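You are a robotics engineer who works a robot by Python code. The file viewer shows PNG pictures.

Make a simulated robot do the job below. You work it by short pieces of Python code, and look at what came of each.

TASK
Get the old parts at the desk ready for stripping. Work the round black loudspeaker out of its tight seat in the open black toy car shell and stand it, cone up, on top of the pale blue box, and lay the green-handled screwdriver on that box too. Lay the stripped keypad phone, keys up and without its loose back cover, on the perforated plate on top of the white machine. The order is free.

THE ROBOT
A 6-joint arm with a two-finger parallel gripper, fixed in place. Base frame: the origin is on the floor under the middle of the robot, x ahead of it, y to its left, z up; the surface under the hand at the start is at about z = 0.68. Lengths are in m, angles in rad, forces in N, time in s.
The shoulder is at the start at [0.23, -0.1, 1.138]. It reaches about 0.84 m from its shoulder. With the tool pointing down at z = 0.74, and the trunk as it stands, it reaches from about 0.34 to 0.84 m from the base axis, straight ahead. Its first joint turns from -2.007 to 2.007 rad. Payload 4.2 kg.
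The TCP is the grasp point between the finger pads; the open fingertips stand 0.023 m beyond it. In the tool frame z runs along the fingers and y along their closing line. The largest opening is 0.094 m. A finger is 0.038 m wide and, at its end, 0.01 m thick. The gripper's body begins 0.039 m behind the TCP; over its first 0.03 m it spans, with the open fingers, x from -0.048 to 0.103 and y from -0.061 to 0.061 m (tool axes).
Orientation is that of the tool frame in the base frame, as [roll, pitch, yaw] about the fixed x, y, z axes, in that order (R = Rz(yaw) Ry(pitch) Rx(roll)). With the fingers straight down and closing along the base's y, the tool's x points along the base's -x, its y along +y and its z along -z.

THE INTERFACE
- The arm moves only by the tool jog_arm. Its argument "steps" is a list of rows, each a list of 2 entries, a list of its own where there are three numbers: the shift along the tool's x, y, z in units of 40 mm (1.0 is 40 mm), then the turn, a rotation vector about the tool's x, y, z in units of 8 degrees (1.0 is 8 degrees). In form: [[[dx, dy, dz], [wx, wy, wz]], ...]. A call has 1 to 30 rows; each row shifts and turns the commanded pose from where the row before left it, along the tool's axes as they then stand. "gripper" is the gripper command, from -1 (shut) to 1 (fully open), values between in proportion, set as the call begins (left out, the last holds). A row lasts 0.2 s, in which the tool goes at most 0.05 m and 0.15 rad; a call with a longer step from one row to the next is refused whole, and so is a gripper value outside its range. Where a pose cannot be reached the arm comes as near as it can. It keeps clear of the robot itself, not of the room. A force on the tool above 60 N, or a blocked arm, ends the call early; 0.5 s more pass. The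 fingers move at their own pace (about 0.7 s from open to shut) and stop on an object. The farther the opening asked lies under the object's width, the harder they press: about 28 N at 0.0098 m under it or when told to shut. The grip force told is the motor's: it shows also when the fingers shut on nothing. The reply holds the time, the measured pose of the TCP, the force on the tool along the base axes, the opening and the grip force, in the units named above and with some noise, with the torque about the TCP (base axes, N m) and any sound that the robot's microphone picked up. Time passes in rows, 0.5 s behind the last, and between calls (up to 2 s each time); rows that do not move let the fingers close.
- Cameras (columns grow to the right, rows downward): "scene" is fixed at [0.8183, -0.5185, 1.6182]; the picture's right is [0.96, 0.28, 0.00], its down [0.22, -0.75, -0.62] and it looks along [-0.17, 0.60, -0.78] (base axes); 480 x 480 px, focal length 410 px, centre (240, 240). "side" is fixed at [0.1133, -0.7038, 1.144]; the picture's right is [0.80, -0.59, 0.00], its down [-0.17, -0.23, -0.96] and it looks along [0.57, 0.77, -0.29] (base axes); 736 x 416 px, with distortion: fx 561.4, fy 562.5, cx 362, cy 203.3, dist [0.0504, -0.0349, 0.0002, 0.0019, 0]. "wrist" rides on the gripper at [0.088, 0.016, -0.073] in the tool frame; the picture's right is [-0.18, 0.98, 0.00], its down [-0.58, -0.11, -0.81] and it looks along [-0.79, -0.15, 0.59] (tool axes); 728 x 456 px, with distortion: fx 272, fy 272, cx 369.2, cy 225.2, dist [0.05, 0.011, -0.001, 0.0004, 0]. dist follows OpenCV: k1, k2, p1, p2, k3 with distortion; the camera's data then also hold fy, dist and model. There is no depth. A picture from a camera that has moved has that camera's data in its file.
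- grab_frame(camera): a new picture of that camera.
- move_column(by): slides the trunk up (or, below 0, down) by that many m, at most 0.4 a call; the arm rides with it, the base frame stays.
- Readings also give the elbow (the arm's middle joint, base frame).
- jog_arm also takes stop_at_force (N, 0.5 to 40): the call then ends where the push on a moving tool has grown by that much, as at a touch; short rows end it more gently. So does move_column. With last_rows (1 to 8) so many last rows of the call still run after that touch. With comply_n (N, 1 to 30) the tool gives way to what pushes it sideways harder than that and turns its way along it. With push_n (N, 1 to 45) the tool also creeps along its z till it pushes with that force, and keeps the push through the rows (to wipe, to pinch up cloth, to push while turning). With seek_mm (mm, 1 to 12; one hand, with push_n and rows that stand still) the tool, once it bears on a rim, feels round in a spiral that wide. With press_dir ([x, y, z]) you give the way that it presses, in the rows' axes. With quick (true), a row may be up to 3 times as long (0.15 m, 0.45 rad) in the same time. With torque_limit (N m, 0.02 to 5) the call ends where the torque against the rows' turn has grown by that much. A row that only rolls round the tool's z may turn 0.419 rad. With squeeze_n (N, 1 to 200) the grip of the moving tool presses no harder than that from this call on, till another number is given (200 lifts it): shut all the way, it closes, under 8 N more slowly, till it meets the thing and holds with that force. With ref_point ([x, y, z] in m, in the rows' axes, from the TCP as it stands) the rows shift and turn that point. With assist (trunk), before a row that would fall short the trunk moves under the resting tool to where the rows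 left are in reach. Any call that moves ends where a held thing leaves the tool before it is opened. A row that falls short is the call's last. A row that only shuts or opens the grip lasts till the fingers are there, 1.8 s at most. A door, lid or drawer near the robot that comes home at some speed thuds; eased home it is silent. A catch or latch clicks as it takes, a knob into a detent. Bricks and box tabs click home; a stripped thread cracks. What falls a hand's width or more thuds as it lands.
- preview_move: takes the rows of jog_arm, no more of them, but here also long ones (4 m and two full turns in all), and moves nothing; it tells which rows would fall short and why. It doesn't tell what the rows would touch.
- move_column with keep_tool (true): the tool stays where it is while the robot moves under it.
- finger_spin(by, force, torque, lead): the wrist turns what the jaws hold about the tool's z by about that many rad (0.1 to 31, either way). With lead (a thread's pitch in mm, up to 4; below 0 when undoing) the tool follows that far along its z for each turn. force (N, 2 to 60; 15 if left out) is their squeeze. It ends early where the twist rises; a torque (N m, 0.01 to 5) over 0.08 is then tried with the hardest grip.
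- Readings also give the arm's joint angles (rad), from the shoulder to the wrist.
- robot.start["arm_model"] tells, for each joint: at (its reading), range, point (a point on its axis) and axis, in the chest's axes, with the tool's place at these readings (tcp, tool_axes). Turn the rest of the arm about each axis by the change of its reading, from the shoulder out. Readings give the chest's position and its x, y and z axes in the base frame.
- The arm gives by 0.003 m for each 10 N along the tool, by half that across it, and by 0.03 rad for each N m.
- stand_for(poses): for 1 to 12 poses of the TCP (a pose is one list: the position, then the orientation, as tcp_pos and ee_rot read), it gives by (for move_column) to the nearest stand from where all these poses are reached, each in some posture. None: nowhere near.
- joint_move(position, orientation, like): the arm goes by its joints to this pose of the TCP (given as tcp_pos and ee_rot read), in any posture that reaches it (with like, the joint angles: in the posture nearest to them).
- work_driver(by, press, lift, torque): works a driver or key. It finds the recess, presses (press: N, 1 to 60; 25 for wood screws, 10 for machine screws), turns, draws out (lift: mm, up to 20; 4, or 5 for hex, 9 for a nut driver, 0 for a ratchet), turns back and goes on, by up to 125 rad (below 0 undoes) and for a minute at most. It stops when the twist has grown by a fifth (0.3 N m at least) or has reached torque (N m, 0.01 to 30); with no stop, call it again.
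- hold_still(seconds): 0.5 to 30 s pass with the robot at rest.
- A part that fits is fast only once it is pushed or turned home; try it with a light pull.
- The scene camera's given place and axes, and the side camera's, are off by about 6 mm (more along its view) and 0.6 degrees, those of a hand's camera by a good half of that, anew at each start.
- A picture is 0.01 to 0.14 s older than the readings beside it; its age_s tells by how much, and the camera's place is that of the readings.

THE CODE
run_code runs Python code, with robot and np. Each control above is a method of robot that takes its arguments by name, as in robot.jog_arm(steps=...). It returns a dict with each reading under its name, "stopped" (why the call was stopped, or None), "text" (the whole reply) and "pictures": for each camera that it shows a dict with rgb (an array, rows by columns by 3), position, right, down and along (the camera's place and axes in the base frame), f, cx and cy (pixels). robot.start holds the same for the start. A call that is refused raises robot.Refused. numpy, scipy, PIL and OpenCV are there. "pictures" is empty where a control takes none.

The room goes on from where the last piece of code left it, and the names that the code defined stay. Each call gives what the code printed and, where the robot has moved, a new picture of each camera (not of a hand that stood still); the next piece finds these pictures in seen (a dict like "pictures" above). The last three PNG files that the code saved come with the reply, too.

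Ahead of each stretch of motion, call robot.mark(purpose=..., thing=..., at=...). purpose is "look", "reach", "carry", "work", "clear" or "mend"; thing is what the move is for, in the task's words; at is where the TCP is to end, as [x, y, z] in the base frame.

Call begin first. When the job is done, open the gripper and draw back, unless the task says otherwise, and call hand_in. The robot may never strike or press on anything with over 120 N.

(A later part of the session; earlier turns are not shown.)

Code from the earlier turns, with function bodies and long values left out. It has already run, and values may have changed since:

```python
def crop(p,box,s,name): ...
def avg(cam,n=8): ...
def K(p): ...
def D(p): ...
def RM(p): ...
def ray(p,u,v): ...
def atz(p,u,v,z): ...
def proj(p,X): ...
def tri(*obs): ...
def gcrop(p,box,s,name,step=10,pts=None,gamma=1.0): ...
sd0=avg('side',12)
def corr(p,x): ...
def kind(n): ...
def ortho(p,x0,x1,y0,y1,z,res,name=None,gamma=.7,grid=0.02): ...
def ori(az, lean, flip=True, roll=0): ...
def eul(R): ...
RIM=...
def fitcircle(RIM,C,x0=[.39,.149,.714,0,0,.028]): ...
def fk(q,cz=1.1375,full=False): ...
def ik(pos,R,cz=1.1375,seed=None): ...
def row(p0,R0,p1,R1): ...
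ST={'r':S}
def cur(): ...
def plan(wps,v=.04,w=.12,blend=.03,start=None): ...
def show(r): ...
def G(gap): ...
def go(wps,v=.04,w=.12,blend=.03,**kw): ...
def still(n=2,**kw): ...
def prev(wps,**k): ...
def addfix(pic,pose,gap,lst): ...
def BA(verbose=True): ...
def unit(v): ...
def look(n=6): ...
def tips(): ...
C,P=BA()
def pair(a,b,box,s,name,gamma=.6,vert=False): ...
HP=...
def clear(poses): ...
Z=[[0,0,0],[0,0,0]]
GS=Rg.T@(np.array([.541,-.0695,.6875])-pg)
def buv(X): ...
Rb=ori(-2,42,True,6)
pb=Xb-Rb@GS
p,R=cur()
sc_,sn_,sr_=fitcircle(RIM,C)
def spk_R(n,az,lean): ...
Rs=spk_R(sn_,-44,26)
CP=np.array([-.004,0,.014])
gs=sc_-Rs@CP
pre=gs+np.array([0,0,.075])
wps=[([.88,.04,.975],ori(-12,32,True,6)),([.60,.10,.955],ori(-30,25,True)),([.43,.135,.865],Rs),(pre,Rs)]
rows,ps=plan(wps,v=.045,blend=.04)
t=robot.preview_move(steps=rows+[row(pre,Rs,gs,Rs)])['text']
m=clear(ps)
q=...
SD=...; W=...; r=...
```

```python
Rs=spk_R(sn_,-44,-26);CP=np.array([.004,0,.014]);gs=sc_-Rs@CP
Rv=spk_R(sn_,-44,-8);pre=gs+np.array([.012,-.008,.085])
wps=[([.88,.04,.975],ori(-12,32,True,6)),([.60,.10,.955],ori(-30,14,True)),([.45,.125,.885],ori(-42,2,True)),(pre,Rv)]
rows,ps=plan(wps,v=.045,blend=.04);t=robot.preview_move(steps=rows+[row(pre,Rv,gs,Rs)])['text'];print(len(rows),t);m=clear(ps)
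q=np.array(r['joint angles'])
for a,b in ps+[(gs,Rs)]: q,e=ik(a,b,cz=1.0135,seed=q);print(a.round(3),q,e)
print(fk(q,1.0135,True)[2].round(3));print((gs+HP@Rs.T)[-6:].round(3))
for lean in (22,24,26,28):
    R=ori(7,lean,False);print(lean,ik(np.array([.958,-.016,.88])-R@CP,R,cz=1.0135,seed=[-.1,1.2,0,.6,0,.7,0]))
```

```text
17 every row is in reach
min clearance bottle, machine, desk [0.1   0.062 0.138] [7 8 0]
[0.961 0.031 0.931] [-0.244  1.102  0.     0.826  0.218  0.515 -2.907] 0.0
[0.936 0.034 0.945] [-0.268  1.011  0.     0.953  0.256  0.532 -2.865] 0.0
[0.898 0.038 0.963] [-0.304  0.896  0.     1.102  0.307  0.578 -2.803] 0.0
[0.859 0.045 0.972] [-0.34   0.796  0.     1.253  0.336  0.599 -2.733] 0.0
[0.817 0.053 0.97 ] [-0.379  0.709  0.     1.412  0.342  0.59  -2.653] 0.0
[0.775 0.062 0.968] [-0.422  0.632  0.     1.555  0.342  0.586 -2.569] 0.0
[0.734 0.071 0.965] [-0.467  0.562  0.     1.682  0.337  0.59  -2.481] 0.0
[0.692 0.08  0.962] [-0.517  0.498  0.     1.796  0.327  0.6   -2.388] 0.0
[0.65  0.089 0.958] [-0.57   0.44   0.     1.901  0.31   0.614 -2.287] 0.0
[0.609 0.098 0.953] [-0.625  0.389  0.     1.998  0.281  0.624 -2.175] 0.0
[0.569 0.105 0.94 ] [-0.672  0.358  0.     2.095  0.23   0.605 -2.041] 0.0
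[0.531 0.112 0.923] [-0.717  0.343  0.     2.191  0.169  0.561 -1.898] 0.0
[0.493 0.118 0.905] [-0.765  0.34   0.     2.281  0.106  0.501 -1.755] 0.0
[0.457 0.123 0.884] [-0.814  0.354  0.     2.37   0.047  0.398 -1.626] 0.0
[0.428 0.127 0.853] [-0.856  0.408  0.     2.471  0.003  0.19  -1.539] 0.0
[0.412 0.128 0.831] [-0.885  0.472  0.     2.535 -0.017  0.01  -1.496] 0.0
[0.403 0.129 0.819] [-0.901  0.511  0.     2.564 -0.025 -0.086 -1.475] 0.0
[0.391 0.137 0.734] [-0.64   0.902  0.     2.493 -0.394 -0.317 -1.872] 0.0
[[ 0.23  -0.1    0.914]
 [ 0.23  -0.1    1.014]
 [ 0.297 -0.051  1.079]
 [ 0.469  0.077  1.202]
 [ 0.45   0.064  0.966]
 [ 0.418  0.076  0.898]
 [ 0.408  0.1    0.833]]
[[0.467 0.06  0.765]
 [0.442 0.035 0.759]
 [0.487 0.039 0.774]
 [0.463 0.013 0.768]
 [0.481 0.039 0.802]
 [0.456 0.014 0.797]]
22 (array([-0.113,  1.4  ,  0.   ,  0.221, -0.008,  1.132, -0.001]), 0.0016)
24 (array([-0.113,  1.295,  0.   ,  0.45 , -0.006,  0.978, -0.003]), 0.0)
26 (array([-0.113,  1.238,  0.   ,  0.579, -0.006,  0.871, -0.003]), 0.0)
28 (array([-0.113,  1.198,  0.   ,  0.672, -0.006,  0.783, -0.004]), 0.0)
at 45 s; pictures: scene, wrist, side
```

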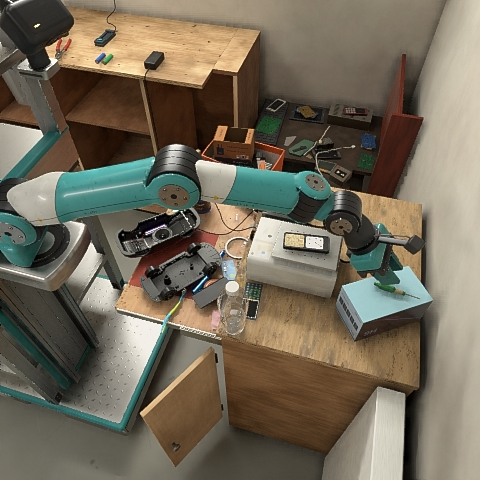

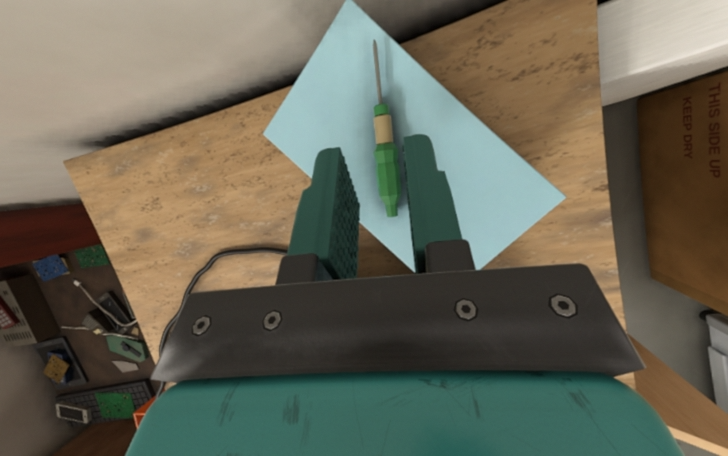

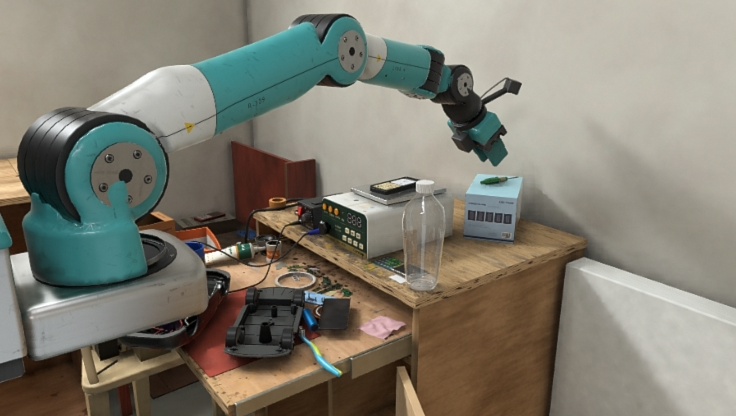

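```python
robot.mark(purpose='reach',thing='round black loudspeaker',at=gs.tolist())
r=robot.move_column(by=.085);ST['r']=r;show(r)
pre=gs+np.array([.004,-.002,.08])
wps=[([.62,.10,.965],ori(-28,16,True)),([.45,.125,.885],ori(-42,2,True)),(pre,Rv)]
rows,ps=plan(wps,v=.045,blend=.04);t=robot.preview_move(steps=rows+[row(pre,Rv,gs,Rs)])['text'];print(len(rows),t);m=clear(ps)
def circ(c,n,rr,N=24):
    e1=unit(np.cross(n,[0,1,0]));e2=np.cross(n,e1);t=np.linspace(0,2*np.pi,N,endpoint=False)[:,None];return c+rr*(np.cos(t)*e1+np.sin(t)*e2)
if t.startswith('every') and m.min()>.04:
    r=go(wps,v=.045,blend=.04,gripper=G(.072))
    wr5=avg('wrist',8);W,SD,SC=look()
    gcrop(W,(150,0,600,250),3,'a.png',gamma=.5,step=20,pts=proj(W,circ(sc_,sn_,sr_)))
```

```text
{'time': 46.7, 'stopped': None, 'tcp_pos': [0.9753, 0.0296, 1.0087], 'ee_rot': [-3.039, -0.723, -0.182], 'force': [0.3, 0.1, 0.0], 'wrist_torque': [-0.02, 0.01, -0.02], 'finger_gap': 0.0242, 'grasp_force': 0.0, 'joint angles': [-0.234, 1.164, 0.0, 0.73, 0.202, 0.525, -2.93], 'chest position': [0.23, 0.0006, 1.0987]}
17 every row is in reach
min clearance bottle, machine, desk [0.109 0.068 0.157] [ 7  9 11]
{'time': 50.5, 'stopped': None, 'tcp_pos': [0.394, 0.1333, 0.8137], 'ee_rot': [-2.995, 0.036, -0.762], 'force': [0.1, 0.0, 0.2], 'wrist_torque': [-0.03, 0.01, 0.0], 'finger_gap': 0.0718, 'grasp_force': 0.1, 'joint angles': [-0.944, 0.86, 0.0, 2.498, -0.017, -0.365, -1.438], 'chest position': [0.23, 0.0006, 1.0987]}
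["joints allow a turn about the tool's z of: [4.363, -1.571]"]
err [-0.0013 -0.0015 -0.0002] [-0.25 -0.06  0.  ]
at 50 s; pictures: scene, wrist, side, a.png
```

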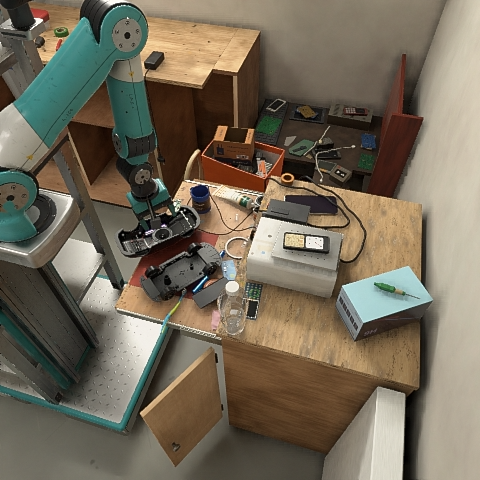

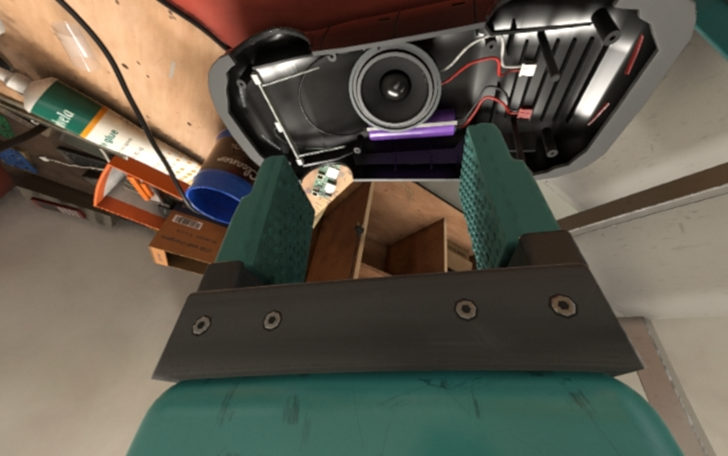

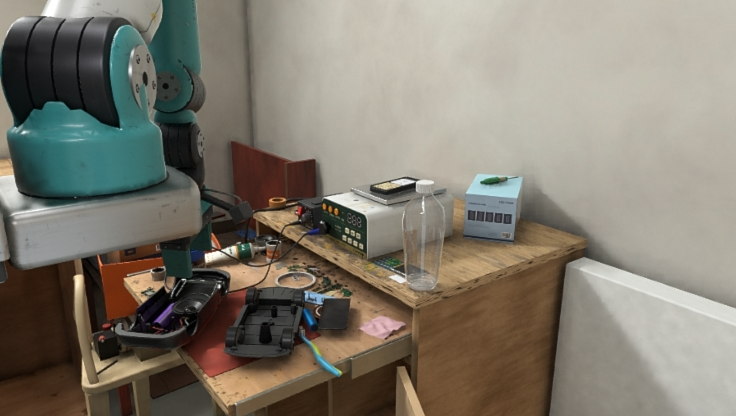

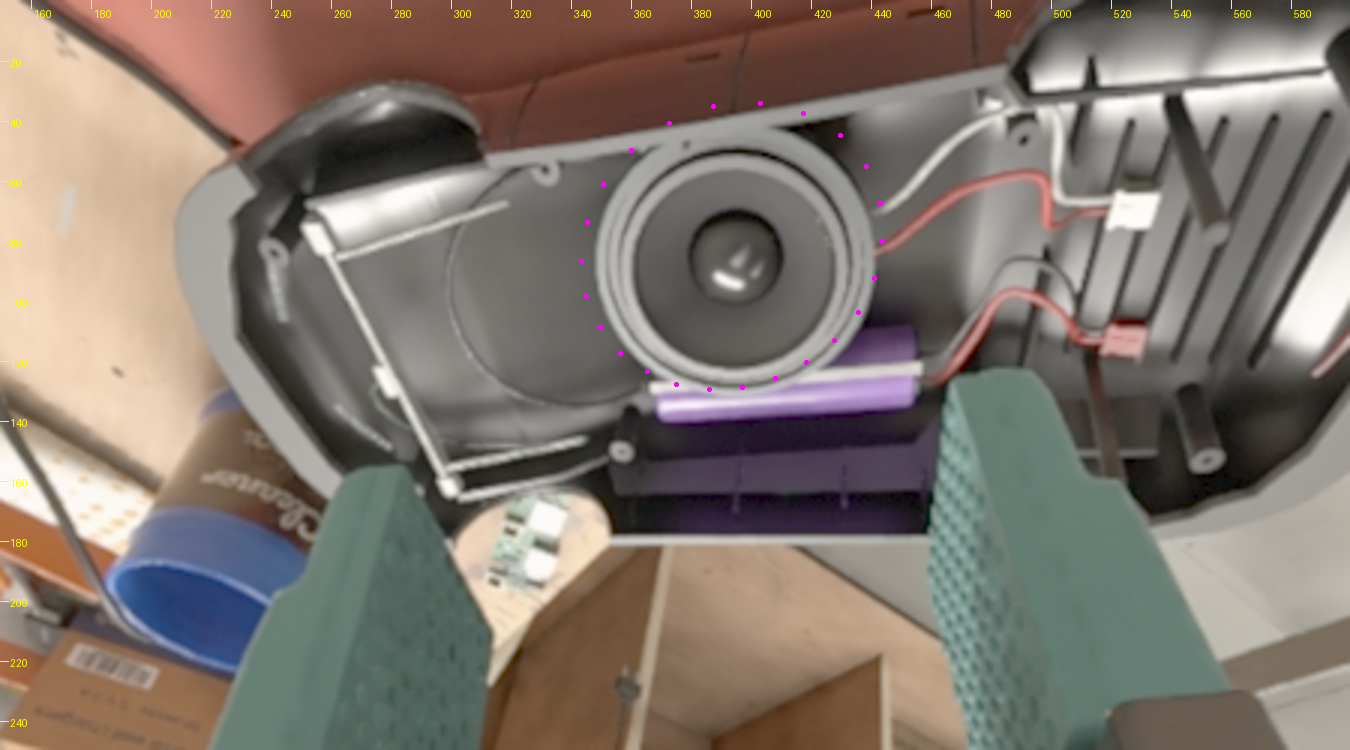

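```python
gcrop(W,(325,15,555,155),7,'a.png',gamma=.45,step=10)
C['w5']=W
RIM={'sc':[(151.5,235),(163,226.7),(171.6,232.5),(155,240.3),(154.5,229.7),(169,228.3)],
'sd':[(171.6,308.5),(175,302.8),(178,312.9),(188,313.3),(195,311.5)],
'w5':[(348.3,86),(353.5,64),(365,50.5),(417,46),(432,60),(440.8,82),(437,102),(425,118),(408,128),(390,130.3),(372,125.5),(356,111)]}
c2,n2,r2=fitcircle(RIM,C)
gcrop(sd0,(160,280,230,335),18,'b.png',gamma=.5,pts=proj(C['sd'],circ(c2,n2,r2)))
ortho(W,.30,.47,.05,.22,c2[2],.00015,'c.png',gamma=.45,grid=.01)
for n,a,b,c in [('post3',(184.3,209.7),(186,275.5),None),('post4',(193.5,224),(220.5,277.5),(241,83)),('wallL1',(165,212),(163,285.8),(353,179.5)),('wallR0',(150.5,246.5),(197.8,311),(486,23)),('wallR1',(179.5,233.3),(219.5,288.5),(311.5,53.5)),('postL',(155,218.3),None,(356.7,149.7)),('postRL',(122.3,234.2),(139,314.3),(551.7,152.7)),('postC',None,(172,316.5),(555,76.5)),('postR',None,(185,309.5),(491,45.5))]:
    print(n,tri(*[(C[k],*uv) for k,uv in(('sc',a),('sd',b),('w5',c)) if uv]))
```

```text
c [0.3897 0.1426 0.715 ] n [-0.023  0.002  1.   ] tilt 1.3 az 174.6 r 0.0283 rms 0.34
post3 (array([0.4223, 0.2437, 0.7225]), [0.0002, 0.0002])
post4 (array([0.4681, 0.1971, 0.7225]), [0.0007, 0.0007, 0.0011])
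wallL1 (array([0.372 , 0.2149, 0.7272]), [0.0008, 0.0001, 0.0009])
wallR0 (array([0.3837, 0.0841, 0.7291]), [0.0024, 0.001, 0.0017])
wallR1 (array([0.4432, 0.1484, 0.7271]), [0.0017, 0.0024, 0.0034])
postL (array([0.4492, 0.0381, 0.9055]), [0.0037, 0.0037])
postRL (array([0.3006, 0.0961, 0.7423]), [0.0051, 0.003, 0.004])
postC (array([0.3423, 0.078 , 0.7365]), [0.0001, 0.0001])
postR (array([0.3703, 0.0908, 0.7324]), [0.0043, 0.0043])
at 50 s; pictures: a.png, b.png, c.png
```

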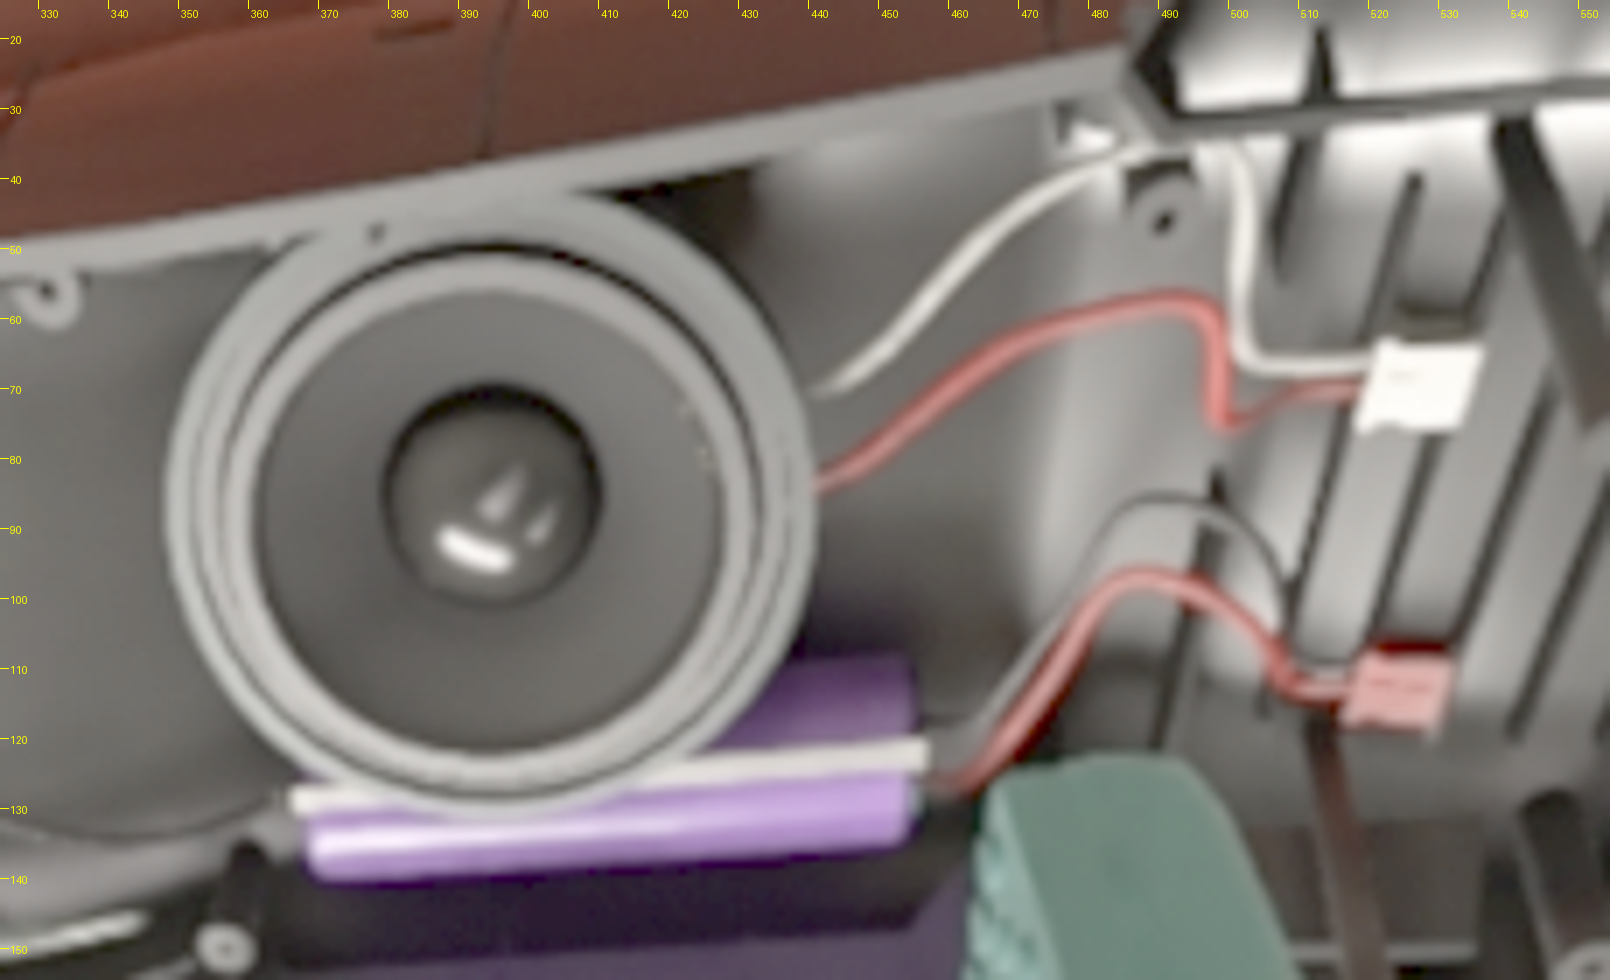

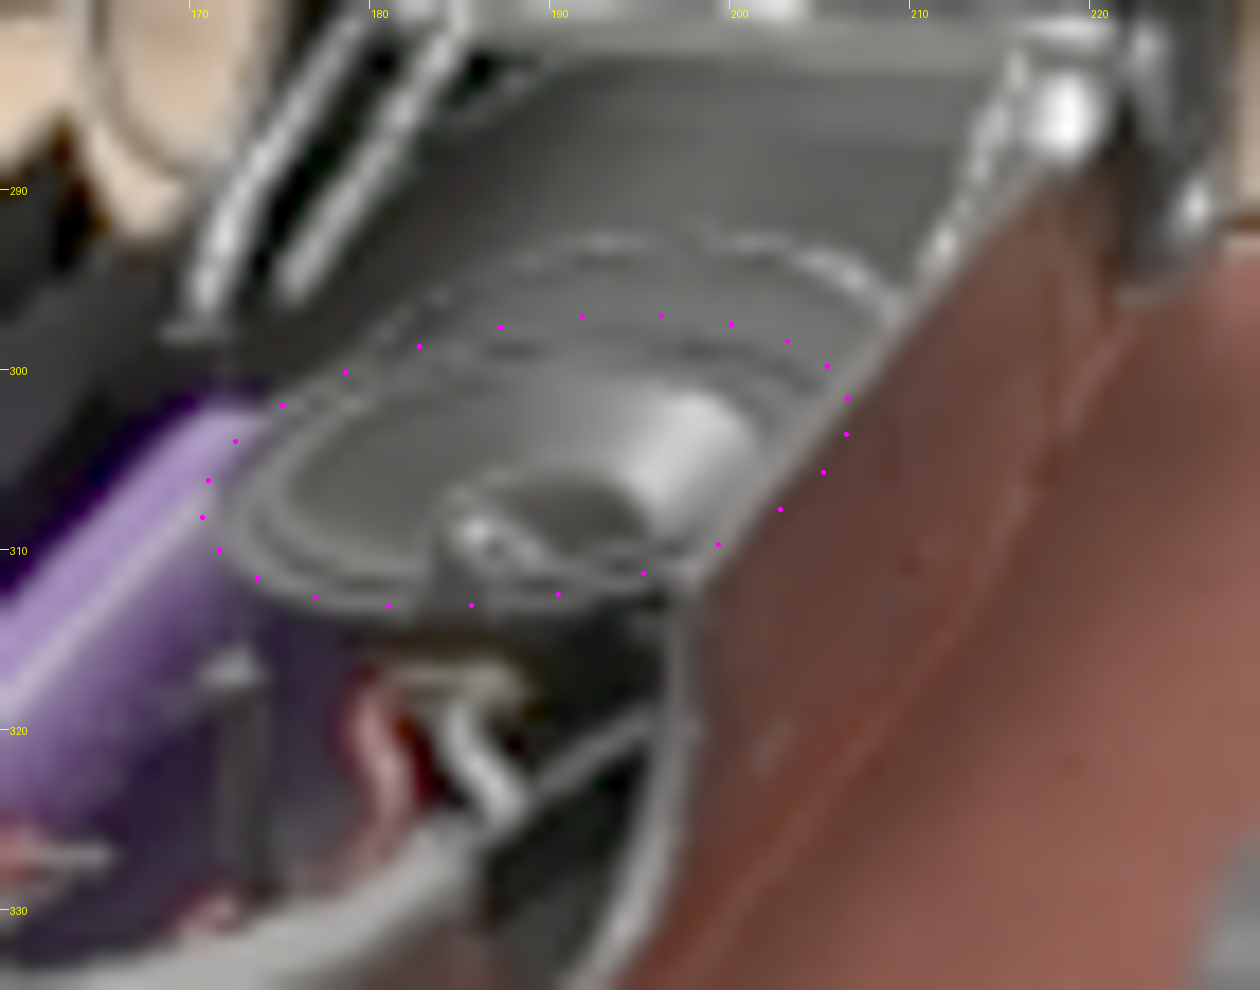

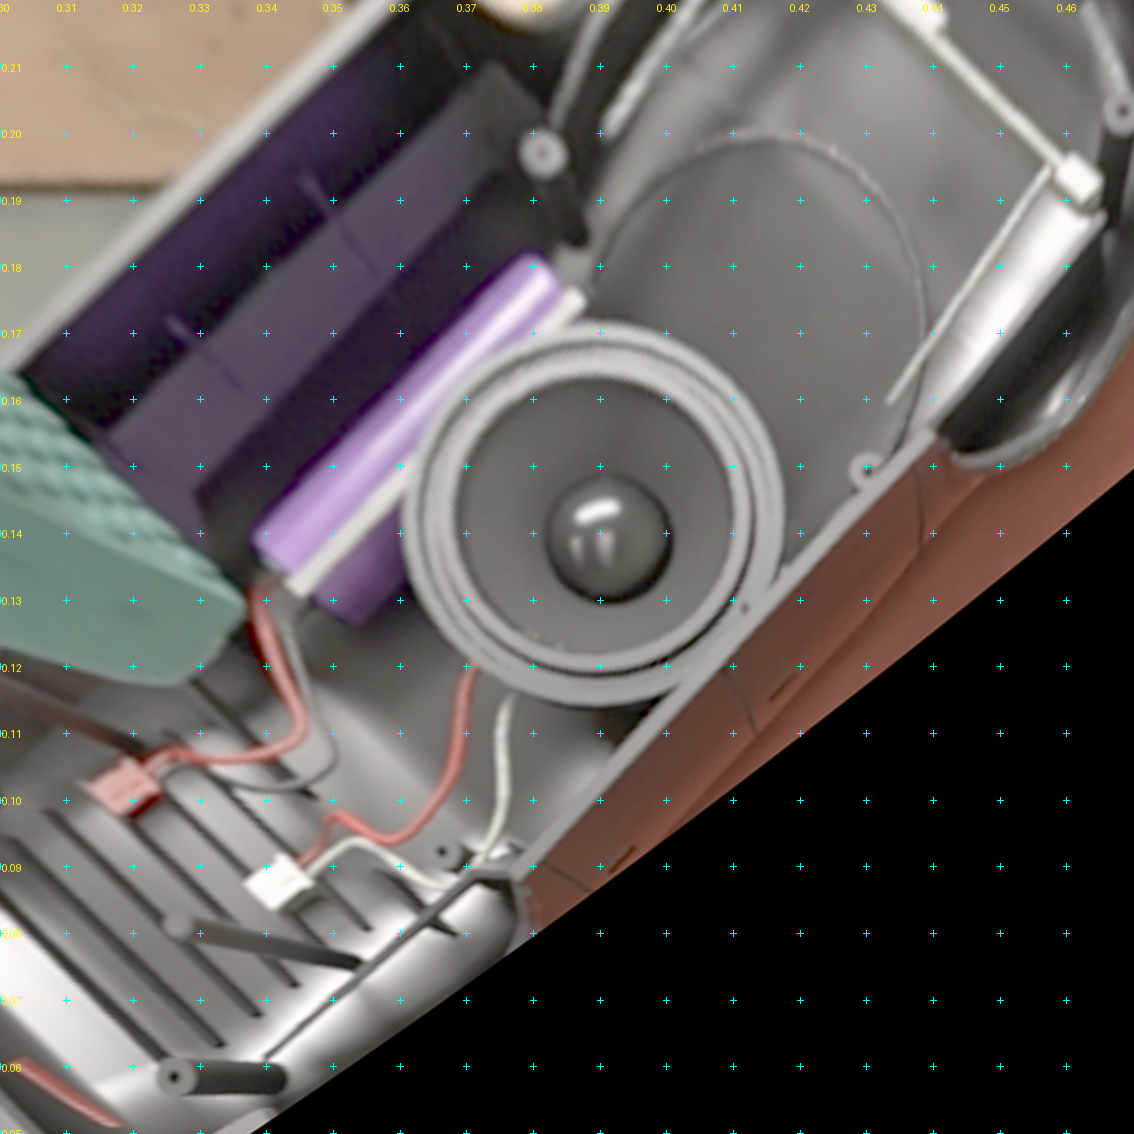

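```python
UP=np.array([0,0,1.])
Rs=spk_R(UP,-43.5,-25.5);CP=np.array([.0065,0,.0145]);cs=np.array([.3895,.1425,.7135]);gs=cs-Rs@CP
robot.mark(purpose='reach',thing='round black loudspeaker',at=gs.tolist())
print((gs+HP@Rs.T)[:,2].round(3))
r=go([(gs+[0,0,.028],Rs)],v=.02,w=.09,gripper=G(.066))
wr6=avg('wrist',8);W,SD,SC=look()
p,R=cur()
gcrop(W,(200,40,580,270),4,'a.png',gamma=.5,step=20,pts=proj(W,np.r_[circ(c2,n2,r2),tips()+gs-p]))
gcrop(SD,(105,255,245,360),9,'b.png',gamma=.5,pts=proj(SD,tips()))
```

```text
[0.7   0.7   0.717 0.717 0.752 0.798 0.752 0.798 0.752 0.798 0.778 0.824
 0.778 0.824 0.778 0.824 0.795 0.828 0.795 0.828 0.75  0.75  0.757 0.757
 0.786 0.786]
{'time': 52.2, 'stopped': None, 'tcp_pos': [0.3905, 0.1424, 0.7579], 'ee_rot': [3.14, 0.443, -0.762], 'force': [-0.2, 1.0, -0.1], 'wrist_torque': [-0.01, 0.02, -0.01], 'finger_gap': 0.0655, 'grasp_force': 0.1, 'joint angles': [-0.609, 1.121, 0.0, 2.292, -0.44, -0.157, -1.866], 'chest position': [0.23, 0.0006, 1.0987]}
["joints allow a turn about the tool's z of: [4.887, -1.047]"]
err [0.0007 0.0002 0.0005] [-0.14 -0.03 -0.12]
at 52 s; pictures: scene, wrist, side, a.png, b.png
```

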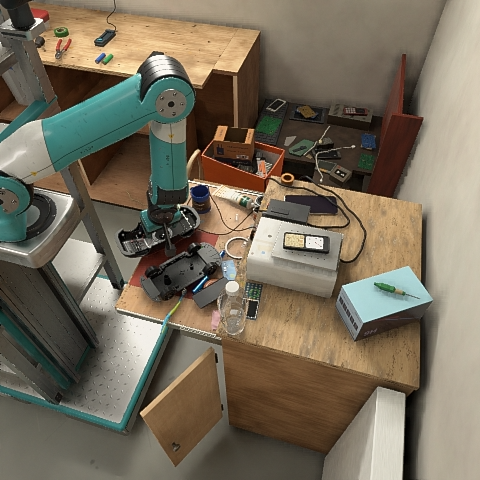

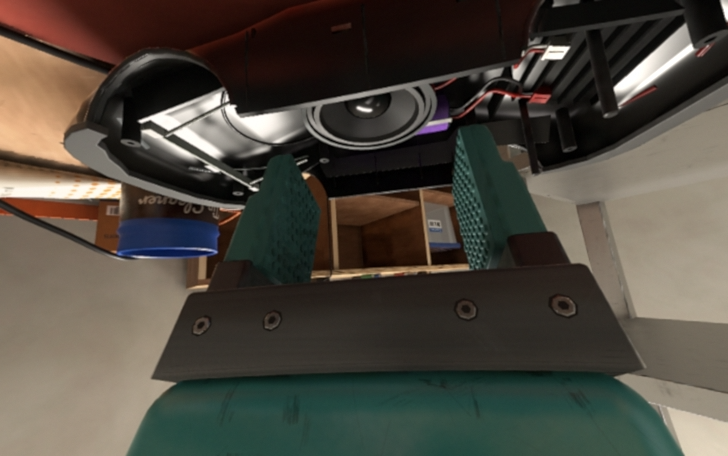

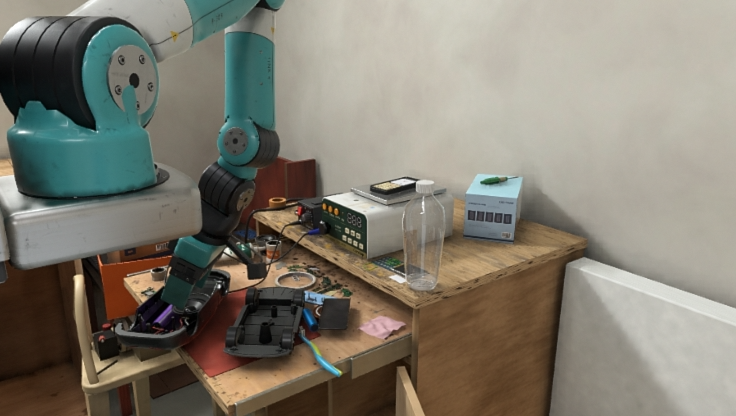

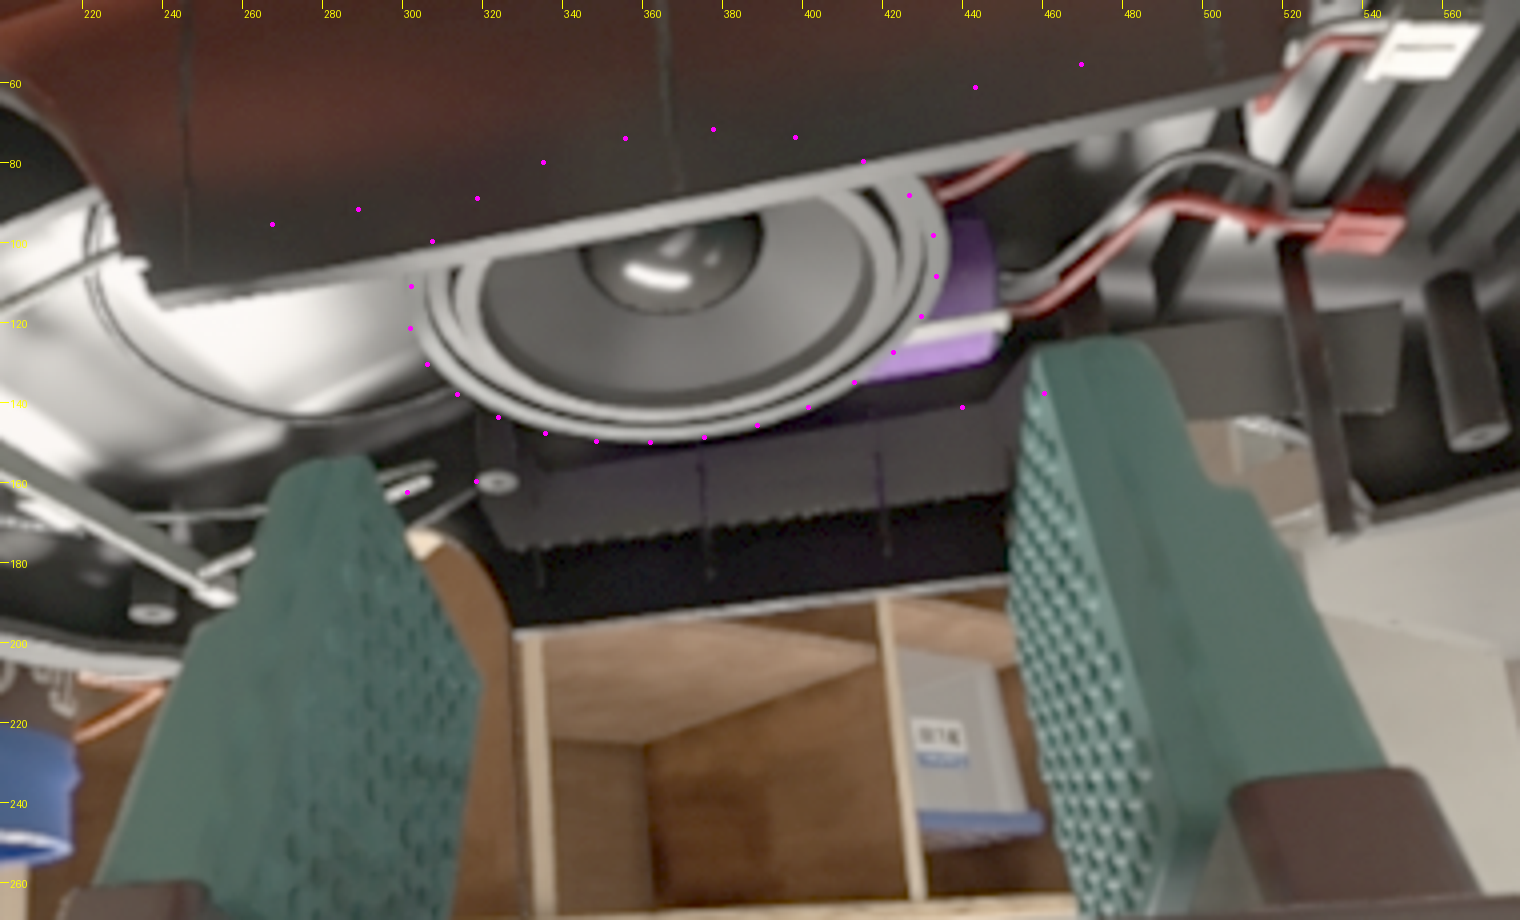

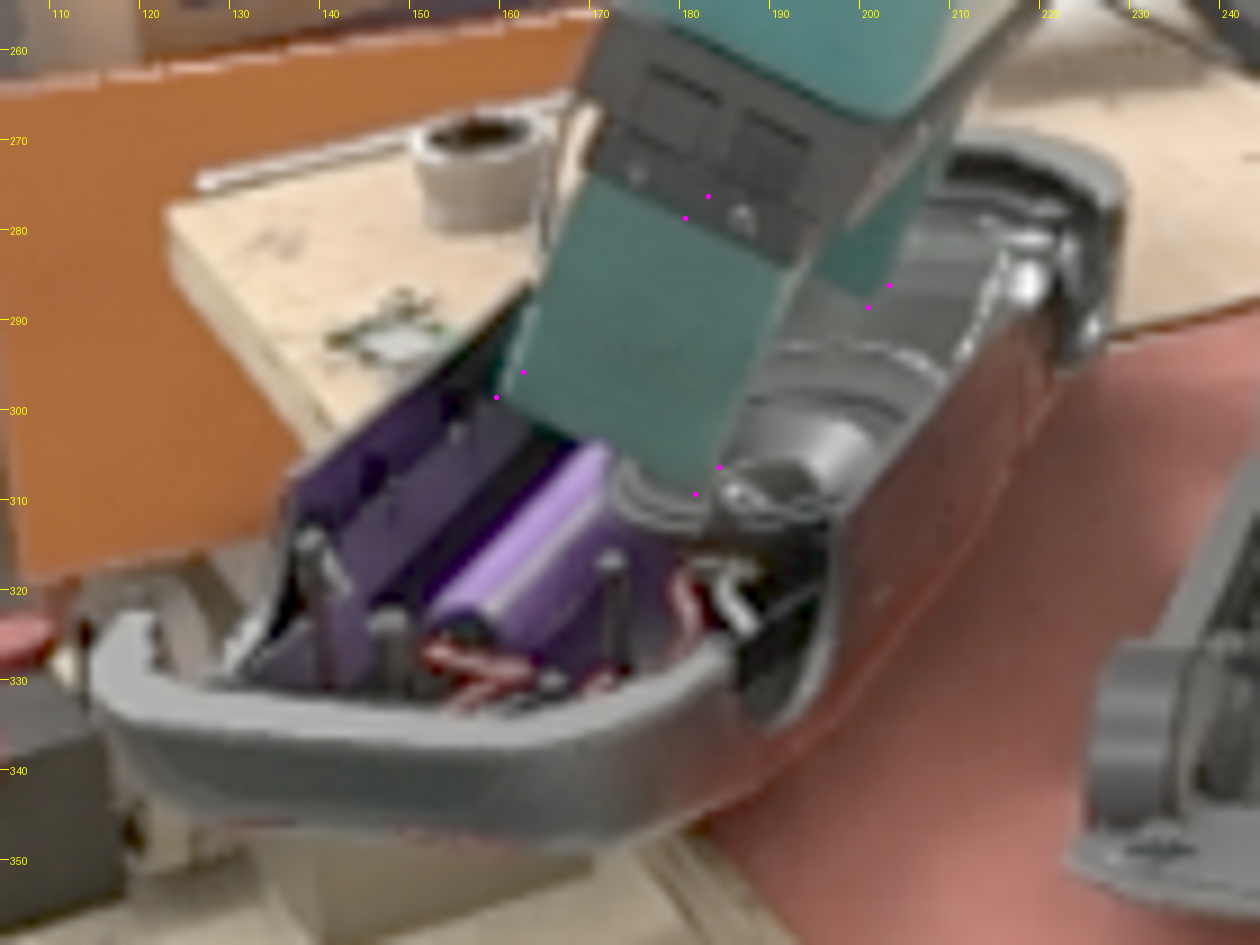

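```python
gs2=gs+Rs[:,1]*.001
SDb=SD
r=go([(gs2,Rs)],v=.005,stop_at_force=3)
if not r['stopped']:
    r=still(4,gripper=G(.044))
W,SD,SC=look();Wg=W
gcrop(W,(200,40,580,270),4,'a.png',gamma=.5,step=20)
gcrop(SD,(105,255,245,360),9,'b.png',gamma=.5,pts=proj(SD,tips()))
```

```text
{'time': 54.3, 'stopped': None, 'tcp_pos': [0.3896, 0.1422, 0.7289], 'ee_rot': [3.14, 0.444, -0.753], 'force': [0.3, -0.5, 0.2], 'wrist_torque': [0.0, 0.02, 0.03], 'finger_gap': 0.0655, 'grasp_force': 0.0, 'joint angles': [-0.611, 1.211, 0.0, 2.234, -0.442, -0.185, -1.887], 'chest position': [0.23, 0.0006, 1.0987]}
["joints allow a turn about the tool's z of: [4.887, -1.047]"]
err [ 0.0005  0.0007 -0.0005] [-0.1   0.01  0.4 ]
{'time': 55.5, 'stopped': None, 'tcp_pos': [0.3896, 0.1422, 0.7288], 'ee_rot': [3.138, 0.444, -0.753], 'force': [-0.2, 0.4, 0.6], 'wrist_torque': [-0.02, 0.02, 0.0], 'finger_gap': 0.0554, 'grasp_force': 27.6, 'joint angles': [-0.611, 1.211, 0.0, 2.234, -0.442, -0.185, -1.887], 'chest position': [0.23, 0.0006, 1.0987]}
['mean force: [-0.03, 0.17, 0.28]', "joints allow a turn about the tool's z of: [4.887, -1.047]"]
at 56 s; pictures: scene, wrist, side, a.png, b.png
```

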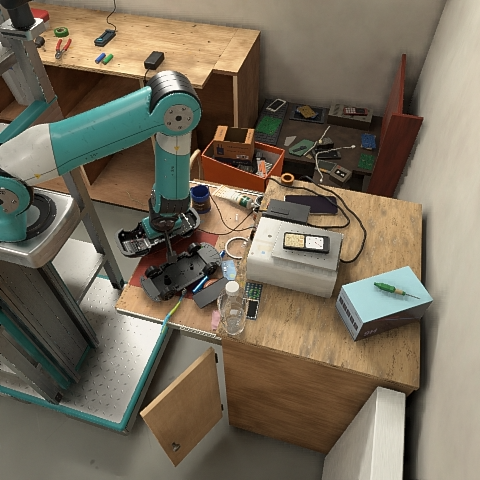

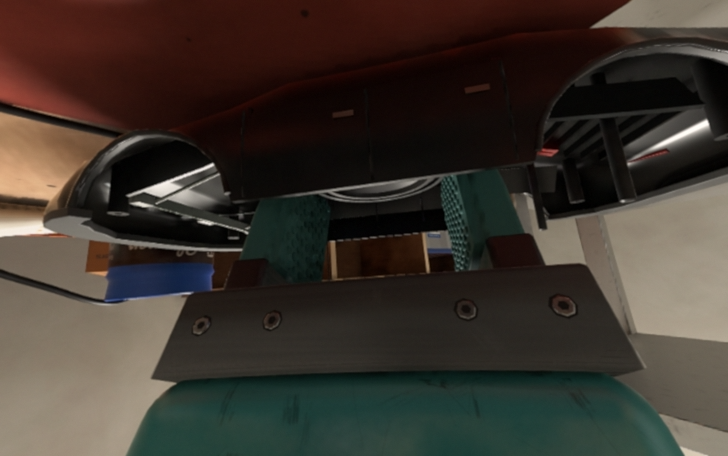

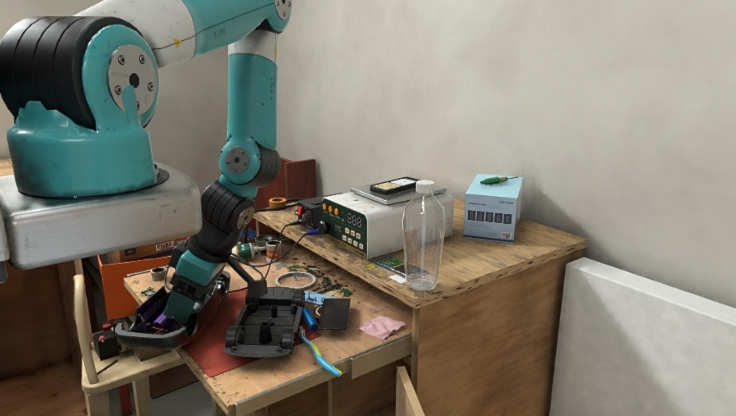

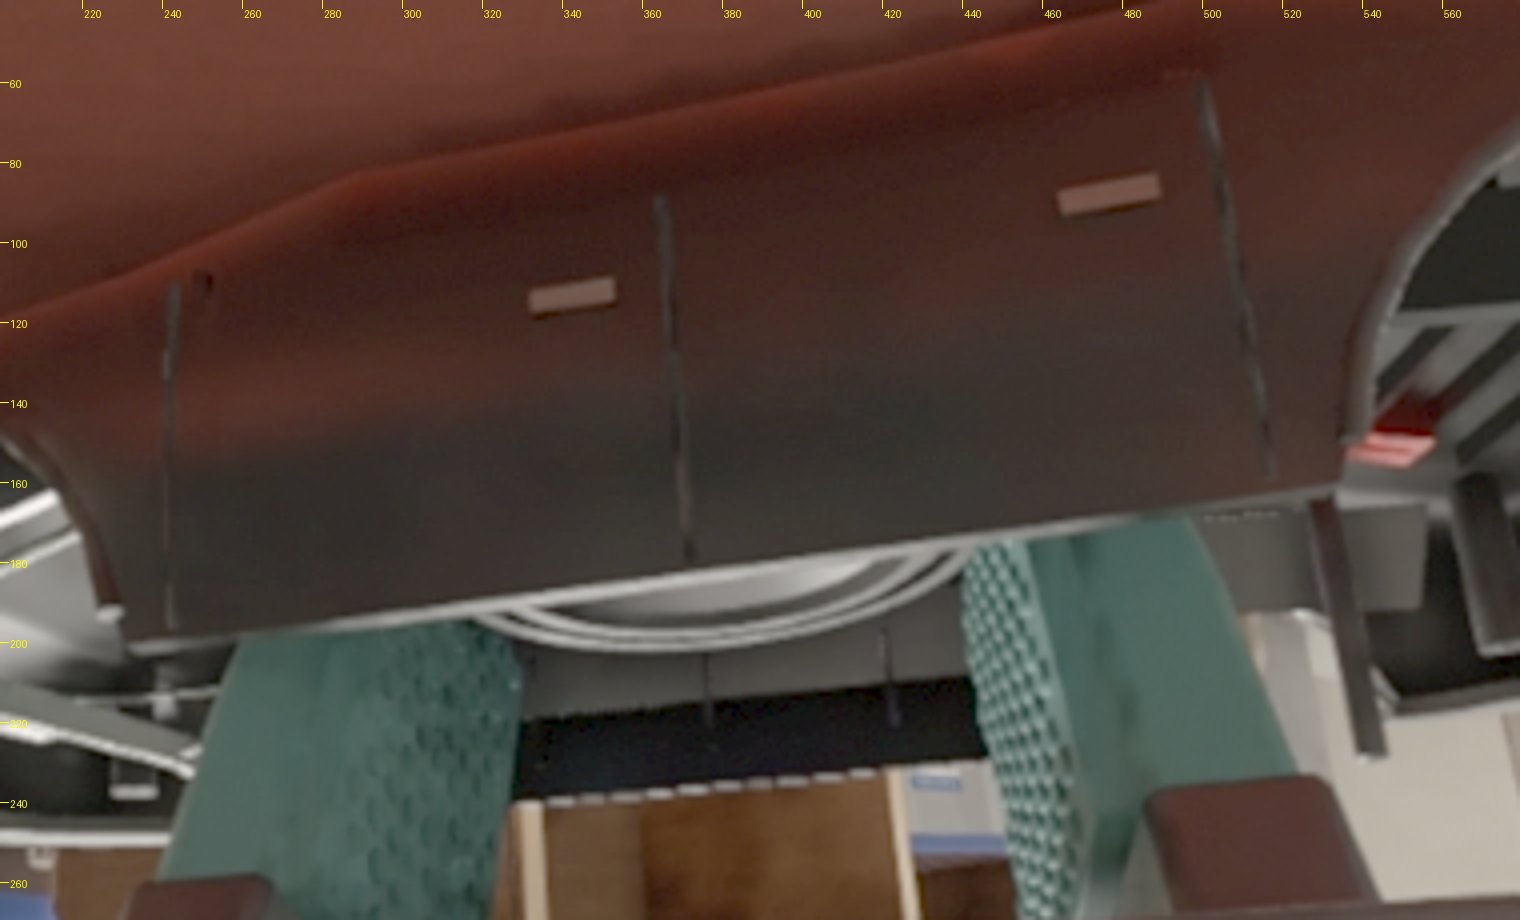

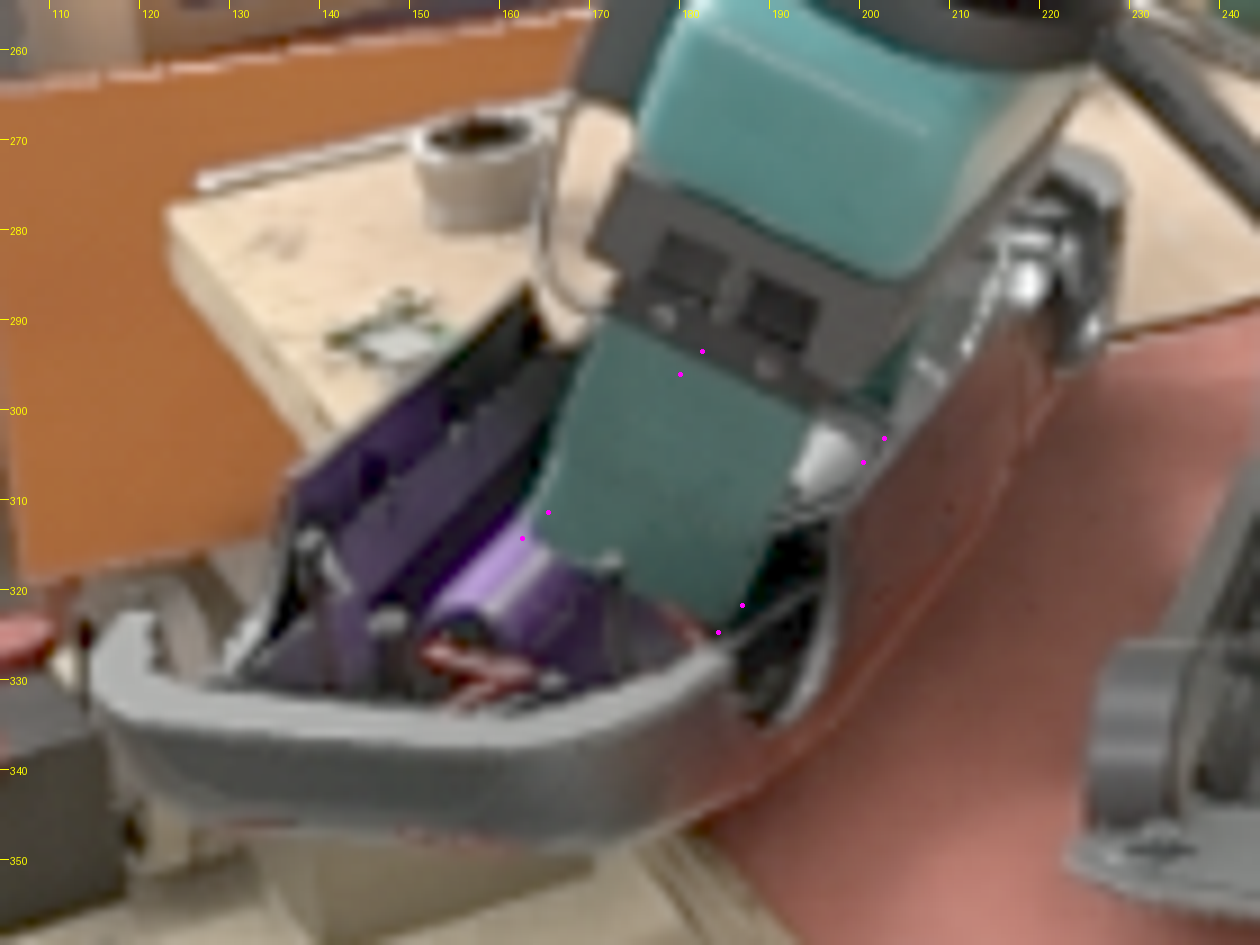

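```python
pgs,Rgs=cur();SDg=SD
robot.mark(purpose='work',thing='round black loudspeaker',at=(pgs+[0,0,.06]).tolist())
rows,_=plan([(pgs+[0,0,.006],Rgs)],v=.0015)
r=robot.jog_arm(steps=rows+[Z]*3,stop_at_force=8);ST['r']=r;show(r)
W,SD,SC=look()
pair(Wg,W,(40,20,728,270),2,'a.png',gamma=.5,vert=True)
pair(SDg,SD,(105,255,245,360),6,'b.png',gamma=.5)
```

```text
{'time': 57.7, 'stopped': None, 'tcp_pos': [0.3876, 0.1416, 0.7344], 'ee_rot': [3.138, 0.444, -0.753], 'force': [-0.3, -0.1, 0.0], 'wrist_torque': [-0.05, -0.07, -0.01], 'finger_gap': 0.0554, 'grasp_force': 28.0, 'joint angles': [-0.609, 1.194, 0.0, 2.251, -0.442, -0.183, -1.887], 'chest position': [0.23, 0.0006, 1.0987]}
['mean force: [0.0, -0.01, -0.65]', "joints allow a turn about the tool's z of: [4.887, -1.047]"]
at 58 s; pictures: scene, wrist, side, a.png, b.png
```

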